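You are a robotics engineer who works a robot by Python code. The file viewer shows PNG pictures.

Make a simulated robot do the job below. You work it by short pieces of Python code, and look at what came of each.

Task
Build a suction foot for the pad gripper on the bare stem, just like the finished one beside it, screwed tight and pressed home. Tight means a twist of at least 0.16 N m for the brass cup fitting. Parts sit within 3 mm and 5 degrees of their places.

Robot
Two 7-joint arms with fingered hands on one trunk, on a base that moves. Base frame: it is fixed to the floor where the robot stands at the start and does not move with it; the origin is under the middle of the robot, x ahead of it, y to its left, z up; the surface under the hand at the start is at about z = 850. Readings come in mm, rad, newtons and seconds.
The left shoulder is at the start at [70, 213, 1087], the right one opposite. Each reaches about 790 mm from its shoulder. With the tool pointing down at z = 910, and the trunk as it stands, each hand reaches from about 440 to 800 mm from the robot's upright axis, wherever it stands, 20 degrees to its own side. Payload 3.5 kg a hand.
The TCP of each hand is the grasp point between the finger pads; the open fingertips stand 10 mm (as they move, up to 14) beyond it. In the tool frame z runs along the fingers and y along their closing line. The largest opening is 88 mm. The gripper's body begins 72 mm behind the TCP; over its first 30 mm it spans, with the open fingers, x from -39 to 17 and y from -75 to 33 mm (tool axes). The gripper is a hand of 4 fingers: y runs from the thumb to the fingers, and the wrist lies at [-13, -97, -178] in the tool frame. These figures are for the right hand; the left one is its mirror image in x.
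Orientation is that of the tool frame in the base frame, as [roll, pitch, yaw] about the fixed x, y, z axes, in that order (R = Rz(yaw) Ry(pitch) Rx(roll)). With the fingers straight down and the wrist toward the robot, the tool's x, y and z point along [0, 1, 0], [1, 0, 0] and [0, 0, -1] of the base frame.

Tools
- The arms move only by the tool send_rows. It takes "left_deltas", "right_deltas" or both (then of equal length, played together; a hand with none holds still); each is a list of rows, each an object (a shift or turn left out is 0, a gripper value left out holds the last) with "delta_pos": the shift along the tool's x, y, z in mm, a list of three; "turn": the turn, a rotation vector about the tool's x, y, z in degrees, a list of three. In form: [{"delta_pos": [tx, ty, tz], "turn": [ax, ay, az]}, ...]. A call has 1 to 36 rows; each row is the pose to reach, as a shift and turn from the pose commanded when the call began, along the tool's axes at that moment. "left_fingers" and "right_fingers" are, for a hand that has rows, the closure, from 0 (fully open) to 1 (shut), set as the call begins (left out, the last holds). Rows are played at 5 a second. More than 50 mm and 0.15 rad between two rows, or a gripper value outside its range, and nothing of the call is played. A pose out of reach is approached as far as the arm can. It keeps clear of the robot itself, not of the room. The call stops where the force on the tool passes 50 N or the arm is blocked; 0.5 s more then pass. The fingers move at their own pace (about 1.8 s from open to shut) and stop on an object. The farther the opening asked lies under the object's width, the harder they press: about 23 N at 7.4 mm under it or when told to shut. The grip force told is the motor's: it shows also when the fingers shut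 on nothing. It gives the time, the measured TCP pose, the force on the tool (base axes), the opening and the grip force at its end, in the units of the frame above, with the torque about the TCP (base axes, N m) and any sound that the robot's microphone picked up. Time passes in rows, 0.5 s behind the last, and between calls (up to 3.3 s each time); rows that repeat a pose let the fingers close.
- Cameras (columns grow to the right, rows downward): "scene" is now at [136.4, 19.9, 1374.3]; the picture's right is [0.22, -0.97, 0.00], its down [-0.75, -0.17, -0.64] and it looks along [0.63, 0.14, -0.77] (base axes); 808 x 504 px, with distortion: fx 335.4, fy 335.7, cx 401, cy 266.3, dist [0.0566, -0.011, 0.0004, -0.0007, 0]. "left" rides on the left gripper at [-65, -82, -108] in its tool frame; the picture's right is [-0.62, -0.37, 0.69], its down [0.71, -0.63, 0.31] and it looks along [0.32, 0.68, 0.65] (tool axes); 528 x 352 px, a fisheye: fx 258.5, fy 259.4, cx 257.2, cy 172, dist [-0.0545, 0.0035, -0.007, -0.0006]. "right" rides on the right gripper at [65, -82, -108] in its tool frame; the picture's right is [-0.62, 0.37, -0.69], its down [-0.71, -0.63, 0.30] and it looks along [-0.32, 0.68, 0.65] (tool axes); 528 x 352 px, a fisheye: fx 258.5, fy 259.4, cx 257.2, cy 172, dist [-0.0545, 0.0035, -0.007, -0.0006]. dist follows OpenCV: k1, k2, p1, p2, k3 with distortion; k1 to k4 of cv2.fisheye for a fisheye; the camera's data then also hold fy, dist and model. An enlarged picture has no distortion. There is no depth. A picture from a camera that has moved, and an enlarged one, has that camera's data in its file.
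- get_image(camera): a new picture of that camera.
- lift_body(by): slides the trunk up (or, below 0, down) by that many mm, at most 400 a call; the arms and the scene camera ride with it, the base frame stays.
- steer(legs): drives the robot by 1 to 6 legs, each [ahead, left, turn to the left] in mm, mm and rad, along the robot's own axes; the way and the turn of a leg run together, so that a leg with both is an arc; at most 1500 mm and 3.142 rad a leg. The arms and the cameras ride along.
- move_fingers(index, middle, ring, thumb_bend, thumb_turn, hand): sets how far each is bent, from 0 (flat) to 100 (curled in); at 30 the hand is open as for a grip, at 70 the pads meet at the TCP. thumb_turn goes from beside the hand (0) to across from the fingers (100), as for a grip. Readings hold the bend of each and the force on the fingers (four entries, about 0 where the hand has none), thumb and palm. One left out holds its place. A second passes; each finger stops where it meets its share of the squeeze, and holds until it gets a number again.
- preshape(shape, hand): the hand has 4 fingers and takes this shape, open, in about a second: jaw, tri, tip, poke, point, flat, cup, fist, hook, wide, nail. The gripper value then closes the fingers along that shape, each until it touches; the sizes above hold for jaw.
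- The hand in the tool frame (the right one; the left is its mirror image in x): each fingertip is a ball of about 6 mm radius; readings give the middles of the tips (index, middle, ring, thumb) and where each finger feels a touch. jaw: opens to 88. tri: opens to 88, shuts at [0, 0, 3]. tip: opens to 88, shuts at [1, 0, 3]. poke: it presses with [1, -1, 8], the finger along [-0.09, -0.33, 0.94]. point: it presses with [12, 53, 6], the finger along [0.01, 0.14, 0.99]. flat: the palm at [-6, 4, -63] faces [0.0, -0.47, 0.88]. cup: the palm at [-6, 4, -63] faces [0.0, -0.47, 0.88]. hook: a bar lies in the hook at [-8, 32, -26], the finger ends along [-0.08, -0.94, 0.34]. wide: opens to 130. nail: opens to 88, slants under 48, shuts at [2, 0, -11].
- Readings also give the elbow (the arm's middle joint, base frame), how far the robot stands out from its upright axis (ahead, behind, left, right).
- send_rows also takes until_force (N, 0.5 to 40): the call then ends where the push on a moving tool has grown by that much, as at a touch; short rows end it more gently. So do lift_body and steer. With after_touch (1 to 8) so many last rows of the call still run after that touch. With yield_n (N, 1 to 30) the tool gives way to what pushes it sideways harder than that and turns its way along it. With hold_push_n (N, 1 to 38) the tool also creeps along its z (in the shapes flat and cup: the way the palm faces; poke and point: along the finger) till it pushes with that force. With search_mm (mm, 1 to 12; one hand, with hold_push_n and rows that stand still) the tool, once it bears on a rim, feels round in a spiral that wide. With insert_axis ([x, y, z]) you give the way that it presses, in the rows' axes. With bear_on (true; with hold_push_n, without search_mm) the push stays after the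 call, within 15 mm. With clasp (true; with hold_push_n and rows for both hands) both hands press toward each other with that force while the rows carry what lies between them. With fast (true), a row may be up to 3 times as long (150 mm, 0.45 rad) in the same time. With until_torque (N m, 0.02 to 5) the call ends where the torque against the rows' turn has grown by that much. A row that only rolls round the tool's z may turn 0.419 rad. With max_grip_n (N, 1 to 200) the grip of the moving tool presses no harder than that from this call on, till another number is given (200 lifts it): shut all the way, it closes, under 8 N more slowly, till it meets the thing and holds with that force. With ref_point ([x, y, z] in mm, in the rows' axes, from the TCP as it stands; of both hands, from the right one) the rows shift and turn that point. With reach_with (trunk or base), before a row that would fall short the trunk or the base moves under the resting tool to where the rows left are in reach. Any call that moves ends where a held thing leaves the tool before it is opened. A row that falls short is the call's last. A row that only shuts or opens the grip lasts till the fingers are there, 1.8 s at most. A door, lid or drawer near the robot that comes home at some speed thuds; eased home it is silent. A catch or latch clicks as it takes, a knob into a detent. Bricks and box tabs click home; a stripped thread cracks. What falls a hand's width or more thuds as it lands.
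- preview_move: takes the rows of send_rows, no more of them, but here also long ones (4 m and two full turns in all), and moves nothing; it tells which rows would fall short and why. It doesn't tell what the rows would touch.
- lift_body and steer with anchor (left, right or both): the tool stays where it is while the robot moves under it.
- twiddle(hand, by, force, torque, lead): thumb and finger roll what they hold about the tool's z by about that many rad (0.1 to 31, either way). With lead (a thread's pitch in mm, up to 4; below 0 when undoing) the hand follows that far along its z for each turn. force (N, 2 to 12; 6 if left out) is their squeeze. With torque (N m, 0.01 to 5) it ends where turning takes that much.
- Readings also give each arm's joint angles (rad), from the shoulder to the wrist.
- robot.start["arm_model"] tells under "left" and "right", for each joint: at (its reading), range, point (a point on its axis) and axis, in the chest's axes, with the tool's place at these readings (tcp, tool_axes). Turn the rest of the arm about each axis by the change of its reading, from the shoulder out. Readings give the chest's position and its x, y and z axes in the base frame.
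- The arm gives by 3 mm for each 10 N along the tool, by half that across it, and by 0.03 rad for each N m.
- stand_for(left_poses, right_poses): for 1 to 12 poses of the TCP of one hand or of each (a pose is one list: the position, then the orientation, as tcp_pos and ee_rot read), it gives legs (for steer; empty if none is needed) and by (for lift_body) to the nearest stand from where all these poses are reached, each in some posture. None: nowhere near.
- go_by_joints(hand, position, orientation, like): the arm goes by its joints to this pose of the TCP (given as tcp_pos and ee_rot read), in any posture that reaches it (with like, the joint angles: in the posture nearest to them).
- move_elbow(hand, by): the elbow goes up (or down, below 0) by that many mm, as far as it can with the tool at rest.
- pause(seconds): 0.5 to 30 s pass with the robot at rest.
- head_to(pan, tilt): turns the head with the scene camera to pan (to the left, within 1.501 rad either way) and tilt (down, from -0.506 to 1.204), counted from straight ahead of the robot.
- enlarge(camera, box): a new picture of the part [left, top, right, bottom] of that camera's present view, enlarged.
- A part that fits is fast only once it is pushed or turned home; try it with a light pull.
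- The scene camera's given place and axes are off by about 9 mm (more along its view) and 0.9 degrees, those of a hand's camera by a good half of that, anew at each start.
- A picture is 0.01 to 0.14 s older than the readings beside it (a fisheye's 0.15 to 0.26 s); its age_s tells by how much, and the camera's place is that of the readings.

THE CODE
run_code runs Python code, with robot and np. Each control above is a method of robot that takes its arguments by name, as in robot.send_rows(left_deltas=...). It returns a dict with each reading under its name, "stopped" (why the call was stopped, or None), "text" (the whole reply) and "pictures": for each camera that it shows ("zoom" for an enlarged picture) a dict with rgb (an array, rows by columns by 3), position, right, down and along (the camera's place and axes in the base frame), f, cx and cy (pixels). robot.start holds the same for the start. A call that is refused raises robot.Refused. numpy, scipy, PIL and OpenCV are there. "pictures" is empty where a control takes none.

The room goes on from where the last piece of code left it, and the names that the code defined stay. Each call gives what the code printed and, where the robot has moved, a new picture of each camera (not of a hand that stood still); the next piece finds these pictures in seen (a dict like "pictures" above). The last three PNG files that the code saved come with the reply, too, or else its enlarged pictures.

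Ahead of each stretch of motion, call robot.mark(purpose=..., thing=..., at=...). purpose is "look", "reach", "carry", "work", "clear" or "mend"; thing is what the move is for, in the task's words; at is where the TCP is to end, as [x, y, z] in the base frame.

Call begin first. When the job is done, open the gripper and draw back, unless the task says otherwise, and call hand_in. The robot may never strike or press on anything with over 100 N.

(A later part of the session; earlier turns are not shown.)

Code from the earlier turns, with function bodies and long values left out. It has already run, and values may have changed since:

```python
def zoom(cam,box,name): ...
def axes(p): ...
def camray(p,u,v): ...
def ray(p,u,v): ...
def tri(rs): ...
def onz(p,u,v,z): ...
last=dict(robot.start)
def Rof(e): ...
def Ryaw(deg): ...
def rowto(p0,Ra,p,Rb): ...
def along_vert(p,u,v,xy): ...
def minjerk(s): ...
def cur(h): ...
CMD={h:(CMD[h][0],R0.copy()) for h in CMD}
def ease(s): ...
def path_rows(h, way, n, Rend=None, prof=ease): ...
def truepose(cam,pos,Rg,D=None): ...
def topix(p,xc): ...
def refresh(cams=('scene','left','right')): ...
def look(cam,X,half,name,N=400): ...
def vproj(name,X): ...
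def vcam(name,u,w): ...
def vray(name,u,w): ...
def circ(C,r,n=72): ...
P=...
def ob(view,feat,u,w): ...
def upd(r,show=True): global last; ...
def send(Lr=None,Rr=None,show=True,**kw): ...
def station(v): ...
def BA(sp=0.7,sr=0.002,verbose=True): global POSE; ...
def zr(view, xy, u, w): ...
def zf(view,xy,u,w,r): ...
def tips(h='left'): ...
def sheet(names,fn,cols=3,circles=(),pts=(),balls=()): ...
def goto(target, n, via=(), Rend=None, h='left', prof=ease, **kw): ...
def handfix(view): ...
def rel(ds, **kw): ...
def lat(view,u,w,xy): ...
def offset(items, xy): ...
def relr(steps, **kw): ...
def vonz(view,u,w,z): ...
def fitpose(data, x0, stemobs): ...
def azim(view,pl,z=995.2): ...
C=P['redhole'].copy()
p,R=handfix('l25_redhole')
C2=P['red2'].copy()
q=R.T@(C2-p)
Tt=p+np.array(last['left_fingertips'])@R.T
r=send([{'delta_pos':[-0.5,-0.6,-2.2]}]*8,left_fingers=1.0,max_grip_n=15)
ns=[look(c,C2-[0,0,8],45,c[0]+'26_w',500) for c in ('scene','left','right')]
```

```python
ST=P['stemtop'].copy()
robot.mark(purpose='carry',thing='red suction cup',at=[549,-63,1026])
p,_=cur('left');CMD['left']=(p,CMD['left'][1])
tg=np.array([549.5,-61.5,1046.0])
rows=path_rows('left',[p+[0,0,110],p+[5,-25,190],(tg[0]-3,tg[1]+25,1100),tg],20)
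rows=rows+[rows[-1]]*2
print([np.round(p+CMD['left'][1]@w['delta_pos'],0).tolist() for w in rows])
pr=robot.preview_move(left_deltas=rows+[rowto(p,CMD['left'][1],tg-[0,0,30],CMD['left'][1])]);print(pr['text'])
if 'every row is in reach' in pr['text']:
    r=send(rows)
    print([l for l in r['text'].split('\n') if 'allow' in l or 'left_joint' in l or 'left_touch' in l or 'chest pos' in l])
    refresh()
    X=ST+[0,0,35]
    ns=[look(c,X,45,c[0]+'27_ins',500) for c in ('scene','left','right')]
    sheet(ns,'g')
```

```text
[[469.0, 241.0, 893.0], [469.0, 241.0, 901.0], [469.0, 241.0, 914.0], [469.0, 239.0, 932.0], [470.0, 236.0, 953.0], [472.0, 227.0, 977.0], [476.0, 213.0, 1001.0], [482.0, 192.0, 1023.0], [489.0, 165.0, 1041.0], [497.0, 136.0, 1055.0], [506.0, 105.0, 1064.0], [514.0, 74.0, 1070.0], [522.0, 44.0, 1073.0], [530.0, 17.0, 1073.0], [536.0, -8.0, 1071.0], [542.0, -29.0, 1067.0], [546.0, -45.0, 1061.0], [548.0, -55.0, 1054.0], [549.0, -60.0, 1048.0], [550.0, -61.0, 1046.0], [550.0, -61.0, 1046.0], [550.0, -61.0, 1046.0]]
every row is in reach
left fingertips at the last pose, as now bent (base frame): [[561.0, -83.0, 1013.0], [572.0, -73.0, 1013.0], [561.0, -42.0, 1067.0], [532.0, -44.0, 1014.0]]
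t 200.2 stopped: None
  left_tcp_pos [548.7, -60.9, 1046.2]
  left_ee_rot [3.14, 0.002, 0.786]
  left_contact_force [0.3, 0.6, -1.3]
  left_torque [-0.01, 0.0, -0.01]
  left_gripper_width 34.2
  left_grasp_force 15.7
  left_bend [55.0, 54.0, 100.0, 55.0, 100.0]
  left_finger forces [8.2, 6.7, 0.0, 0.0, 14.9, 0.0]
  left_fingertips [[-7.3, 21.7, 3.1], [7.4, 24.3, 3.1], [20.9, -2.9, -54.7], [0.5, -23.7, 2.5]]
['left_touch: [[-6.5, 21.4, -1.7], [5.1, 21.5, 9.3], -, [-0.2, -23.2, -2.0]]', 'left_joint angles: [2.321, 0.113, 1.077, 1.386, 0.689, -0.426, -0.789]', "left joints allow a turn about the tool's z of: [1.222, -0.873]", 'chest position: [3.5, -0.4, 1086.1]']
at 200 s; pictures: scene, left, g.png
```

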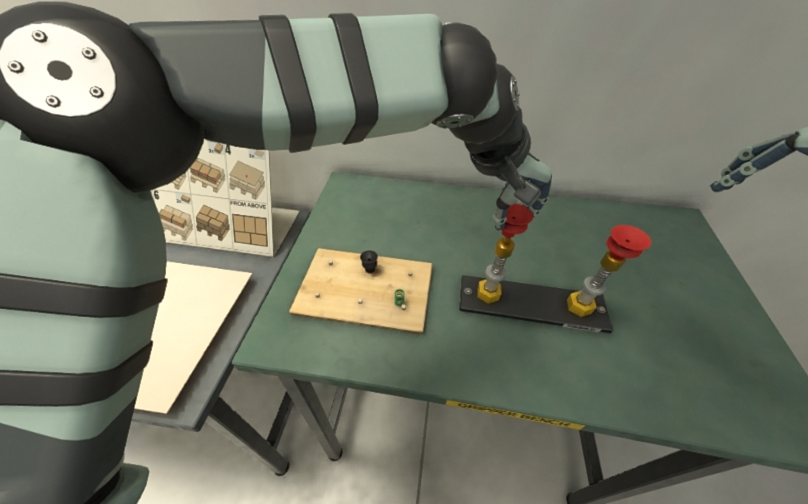

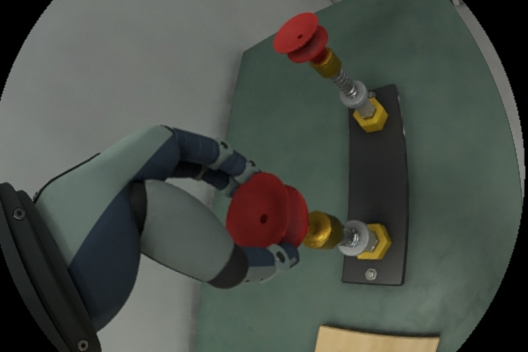

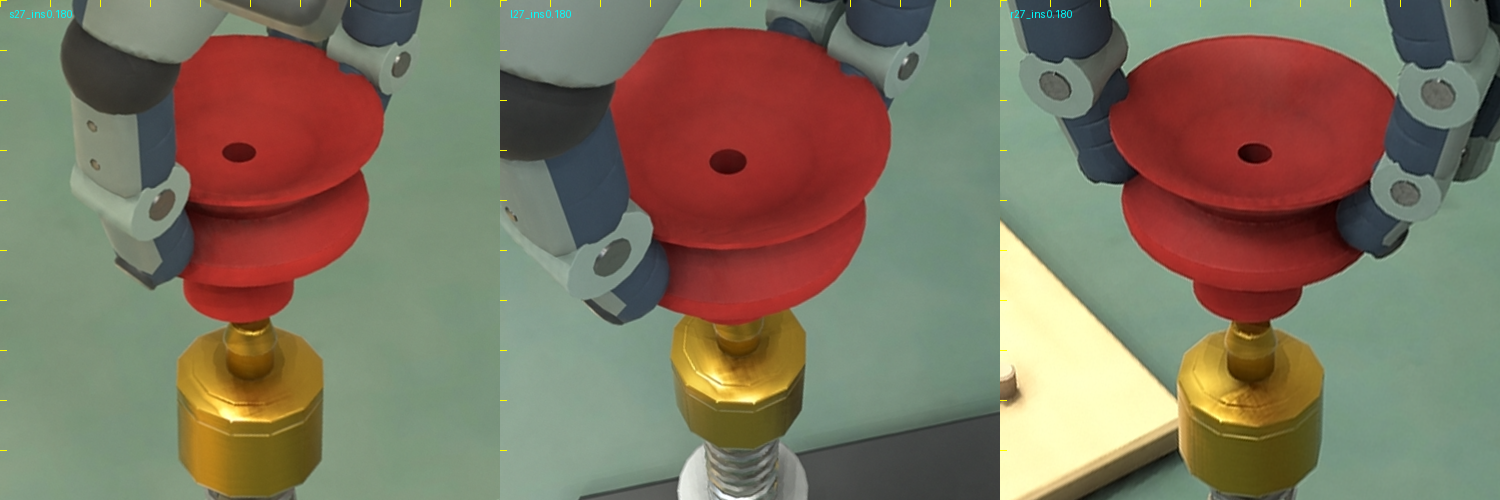

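```python
top=offset([('s27_ins',(239,152),(250,385)),('l27_ins',(728,161),(738.5,355)),('r27_ins',(1255,153),(1251,385))],ST)
bot=offset([('s27_ins',(238.5,290),(250,385)),('r27_ins',(1247.5,290),(1251,385))],ST)
print('hole z',lat('s27_ins',239,152,ST[:2]+top)[2],'neck bottom',zf('s27_ins',ST[:2]+bot,238,322,10),'fitting base',zf('s27_ins',ST,250,497,13.7))
ax=np.r_[top-bot,29.];ax/=np.linalg.norm(ax);print('axis',ax,np.degrees(np.arccos(ax[2])))
```

```text
normals [[-0.19, -0.98], [-0.11, -0.99], [0.85, -0.53]] lat [-1.93 -1.15  0.66] -> offset [1.63 1.32] res [ 0.33 -0.34  0.03]
normals [[-0.19, -0.98], [0.85, -0.52]] lat [-2.1  -0.65] -> offset [0.49 2.04] res [0. 0.]
hole z 1047.0661958471005 neck bottom 1017.2 fitting base 976.9
axis [ 0.04 -0.02  1.  ] 2.671596272972355
at 200 s; pictures: none, as the robot has not moved
```

```python
sh=np.array([-1.7,-1.55,0]);w=np.array([-0.015,-0.040,0])
z0=cur('left')[0][2]
steps=[(sh*0.7+[0,0,-1.5],w*0.7)]+[(sh+[0,0,-z],w) for z in (3.5,5.5,7,8.5,10,11.5,13,14.5,16,17.5,19,20.5,22)]
r=relr(steps,until_force=5)
print('sank',z0-cur('left')[0][2]);print([l for l in r['text'].split('\n') if 'ound' in l or 'heard' in l or 'left_touch' in l])
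refresh()
X=ST+[0,0,22]
ns=[look(c,X,45,c[0]+'28_ins',500) for c in ('scene','left','right')]
sheet(ns,'g')
```

```text
t 203.9 stopped: stopped in row 14 (left hand): the force on the tool changed by as much as was asked; the commanded pose now lies on the row's line, as far along as the tool got
  left_tcp_pos [548.9, -64.5, 1028.1]
  left_ee_rot [3.099, -0.019, 0.787]
  left_contact_force [0.1, 0.2, 0.8]
  left_torque [-0.03, -0.02, -0.02]
  left_gripper_width 35.0
  left_grasp_force 14.8
  left_bend [55.0, 54.0, 100.0, 54.0, 100.0]
  left_finger forces [8.6, 7.2, 0.1, 0.0, 16.0, 0.1]
  left_fingertips [[-7.3, 22.5, 3.0], [7.5, 22.1, 3.2], [20.9, -2.9, -54.7], [0.5, -23.6, 2.2]]
sank 18.100000000000136
['left_touch: [[-6.8, 21.7, -0.6], [5.7, 21.6, 9.2], -, [-0.3, -23.0, -1.5]]', 'heard: snap']
at 204 s; pictures: scene, left, g.png
```

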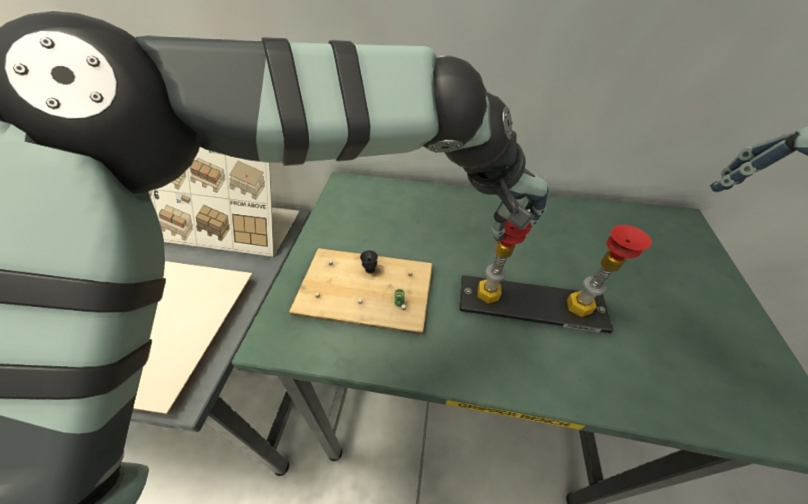

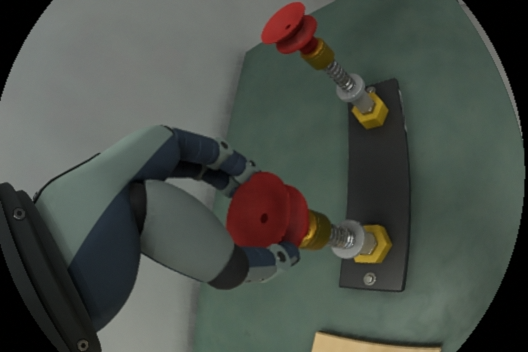

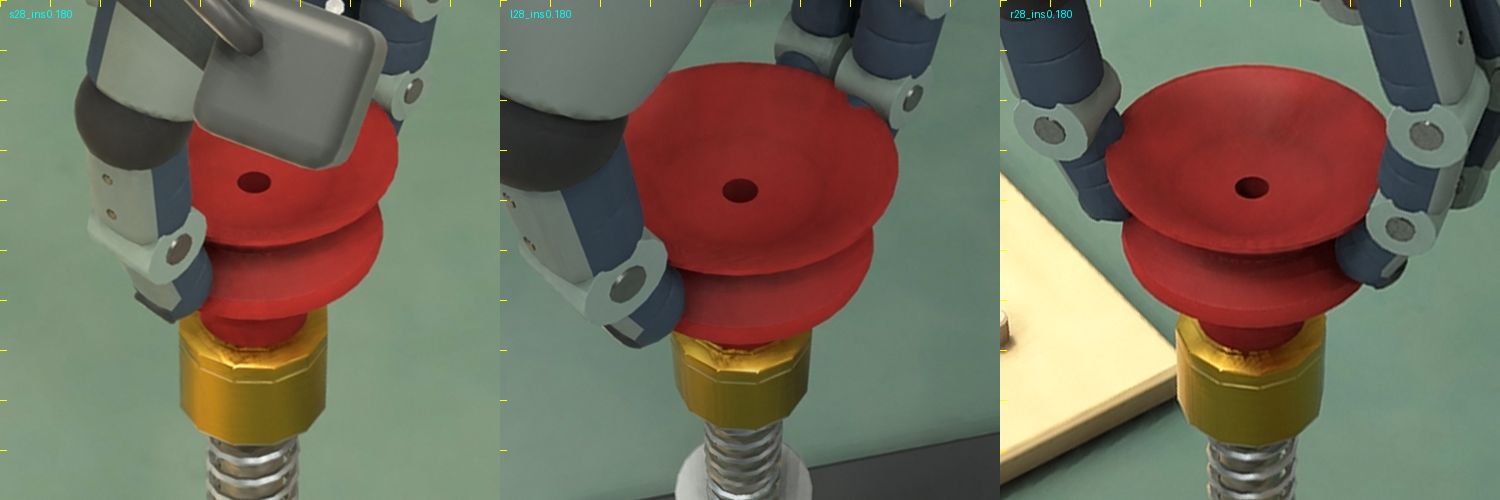

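```python
print('hole z',lat('s28_ins',254,182,ST)[2],'neck bottom',zf('s28_ins',ST,253,347,10),'fitting base',zf('s28_ins',ST,253,445,13.7))
print('model hole',P['mhole'][2],'neck',zf('s1_mtop',P['mhole'],201,297,10),'base',zf('s1_mtop',P['mhole'],201,388,13.8))
print('right view: hole',lat('r28_ins',1252,187,ST)[2],'neck',zf('r28_ins',ST,1251,351,10),'base',zf('r28_ins',ST,1251,446,13.7))
```

```text
hole z 1028.6255231180585 neck bottom 998.1 fitting base 976.9
model hole 1028.6087323076601 neck 998.1 base 976.9
right view: hole 1027.4144496064491 neck 997.1 base 975.8
at 204 s; pictures: none, as the robot has not moved
```

```python
p,R=cur('left');CMD['left']=(p,R)
tg=np.array([480,130,1110.])
robot.mark(purpose='clear',thing='red suction cup',at=[float(x) for x in tg])
rows=[{'delta_pos':[0,0,0]}]*4+path_rows('left',[p+[0,0,70],p+[-10,30,100],tg],13,Ryaw(-40))
print([np.round(p+R@w['delta_pos'],0).tolist() for w in rows])
pr=robot.preview_move(left_deltas=rows);print(pr['text'])
if 'every row is in reach' in pr['text']:
    r=send(rows,left_fingers=0.1)
    print([l for l in r['text'].split('\n') if 'heard' in l])
    refresh()
    M=P['mhole']
    cs=[]
    for A in (ST,M): cs+=[((A[0],A[1],1036.6),25),((A[0],A[1],976.7),14),((A[0],A[1],927.3),17)]
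    ns=[look('scene',(ST[0],ST[1],960),80,'s29_a',700),look('scene',(M[0],M[1],960),80,'s29_m',700)]
    sheet(ns,'g',circles=cs)
    ns=[look('right',(ST[0],ST[1],965),75,'r29_a',600),look('scene',(510,160,875),140,'s29_b',600)]
    sheet(ns,'g2',circles=cs[:3])
```

```text
[[549.0, -64.0, 1028.0], [549.0, -64.0, 1028.0], [549.0, -64.0, 1028.0], [549.0, -64.0, 1028.0], [549.0, -64.0, 1032.0], [549.0, -64.0, 1043.0], [548.0, -61.0, 1060.0], [545.0, -53.0, 1082.0], [538.0, -33.0, 1100.0], [529.0, -6.0, 1110.0], [518.0, 23.0, 1114.0], [508.0, 51.0, 1115.0], [499.0, 77.0, 1114.0], [491.0, 99.0, 1113.0], [485.0, 116.0, 1111.0], [481.0, 126.0, 1110.0], [480.0, 130.0, 1110.0]]
every row is in reach
left fingertips at the last pose, as now bent (base frame): [[491.0, 111.0, 1106.0], [502.0, 123.0, 1106.0], [491.0, 149.0, 1164.0], [461.0, 147.0, 1107.0]]
t 209.5 stopped: None
  left_tcp_pos [480.6, 132.3, 1109.0]
  left_ee_rot [-3.141, 0.004, 0.87]
  left_contact_force [-1.0, 0.6, 0.0]
  left_torque [0.03, 0.04, 0.02]
  left_gripper_width 77.7
  left_grasp_force 0.1
  left_bend [35.0, 35.0, 95.0, 34.0, 98.0]
  left_finger forces [0.0, 0.0, 0.0, 0.1, 0.1, 0.0]
  left_fingertips [[-8.2, 44.6, 3.1], [8.5, 45.2, 3.0], [21.6, -5.5, -47.1], [0.2, -47.1, 2.2]]
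[]
at 210 s; pictures: scene, left, g.png, g2.png
```

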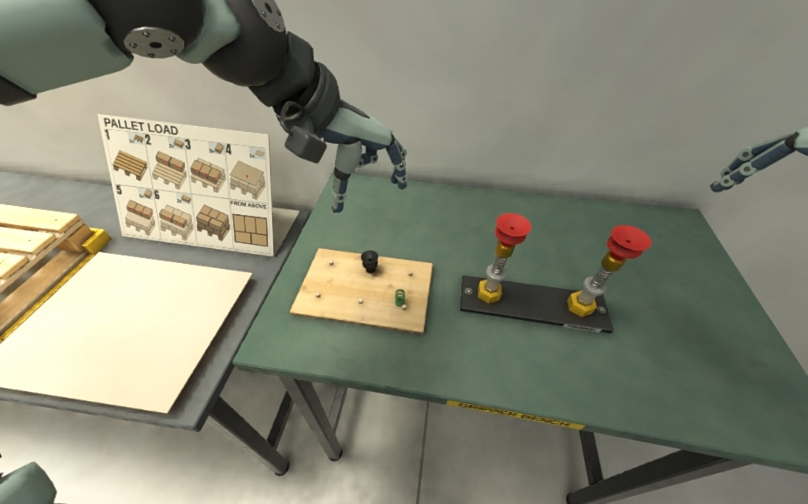

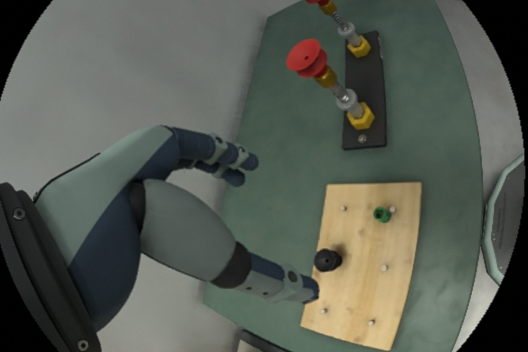

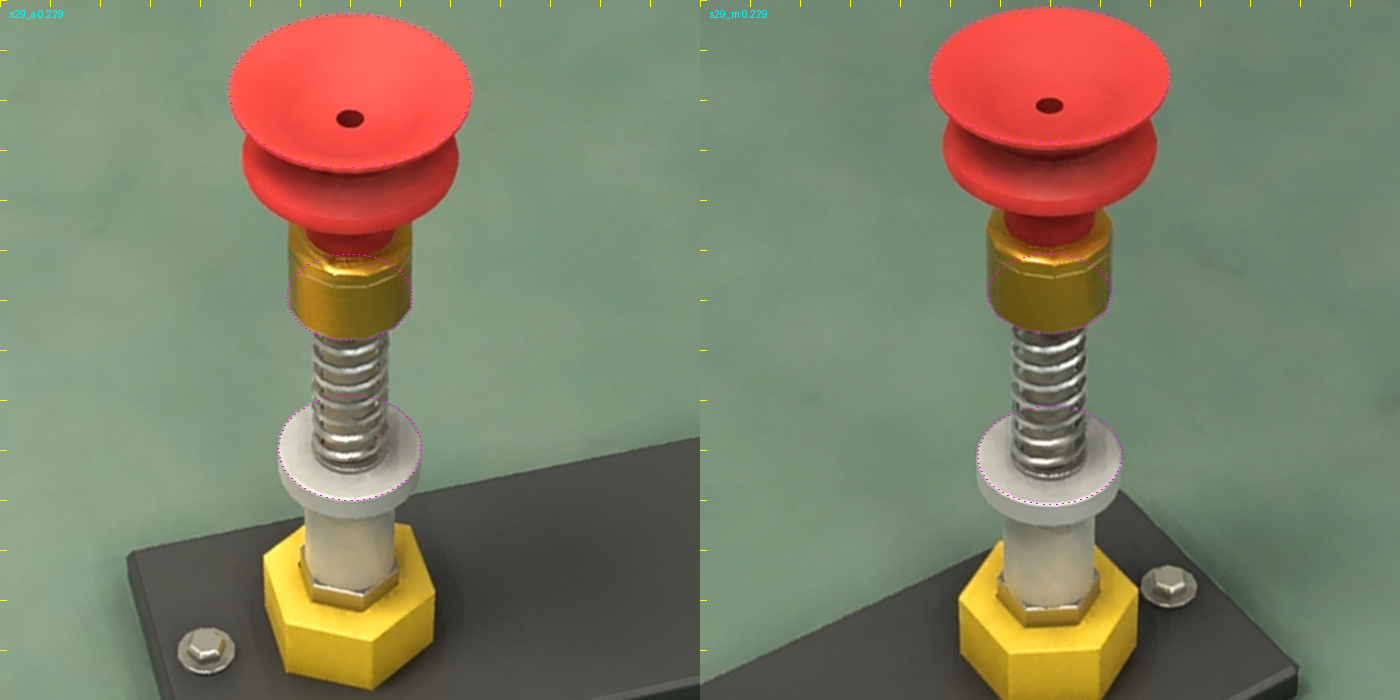

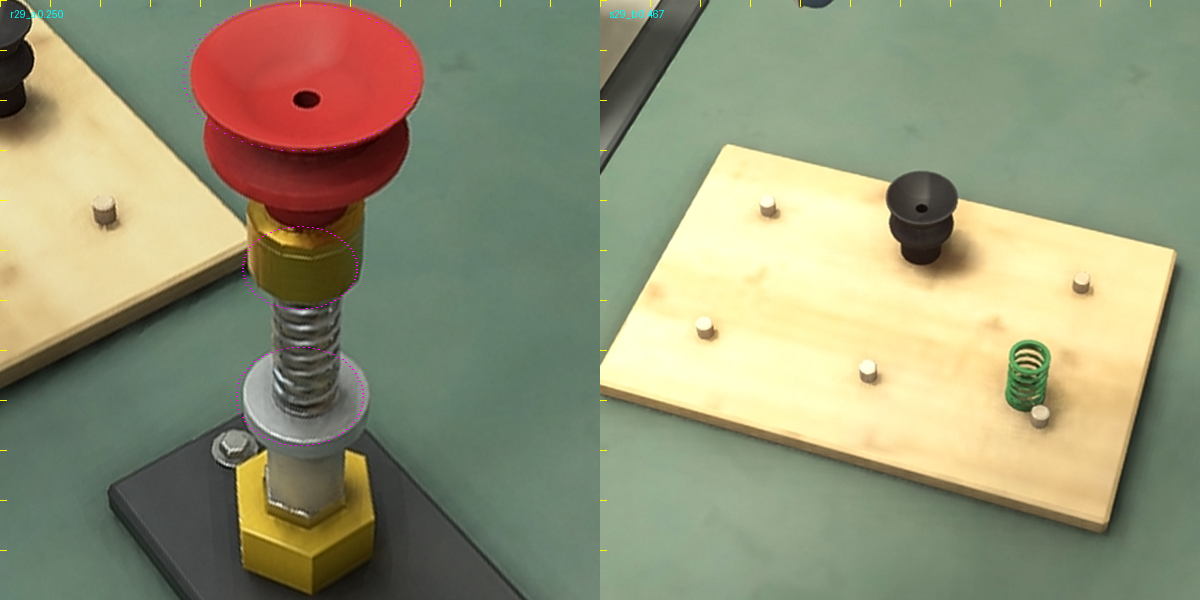

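Request:
hand_in()

```text
Handed in.
```

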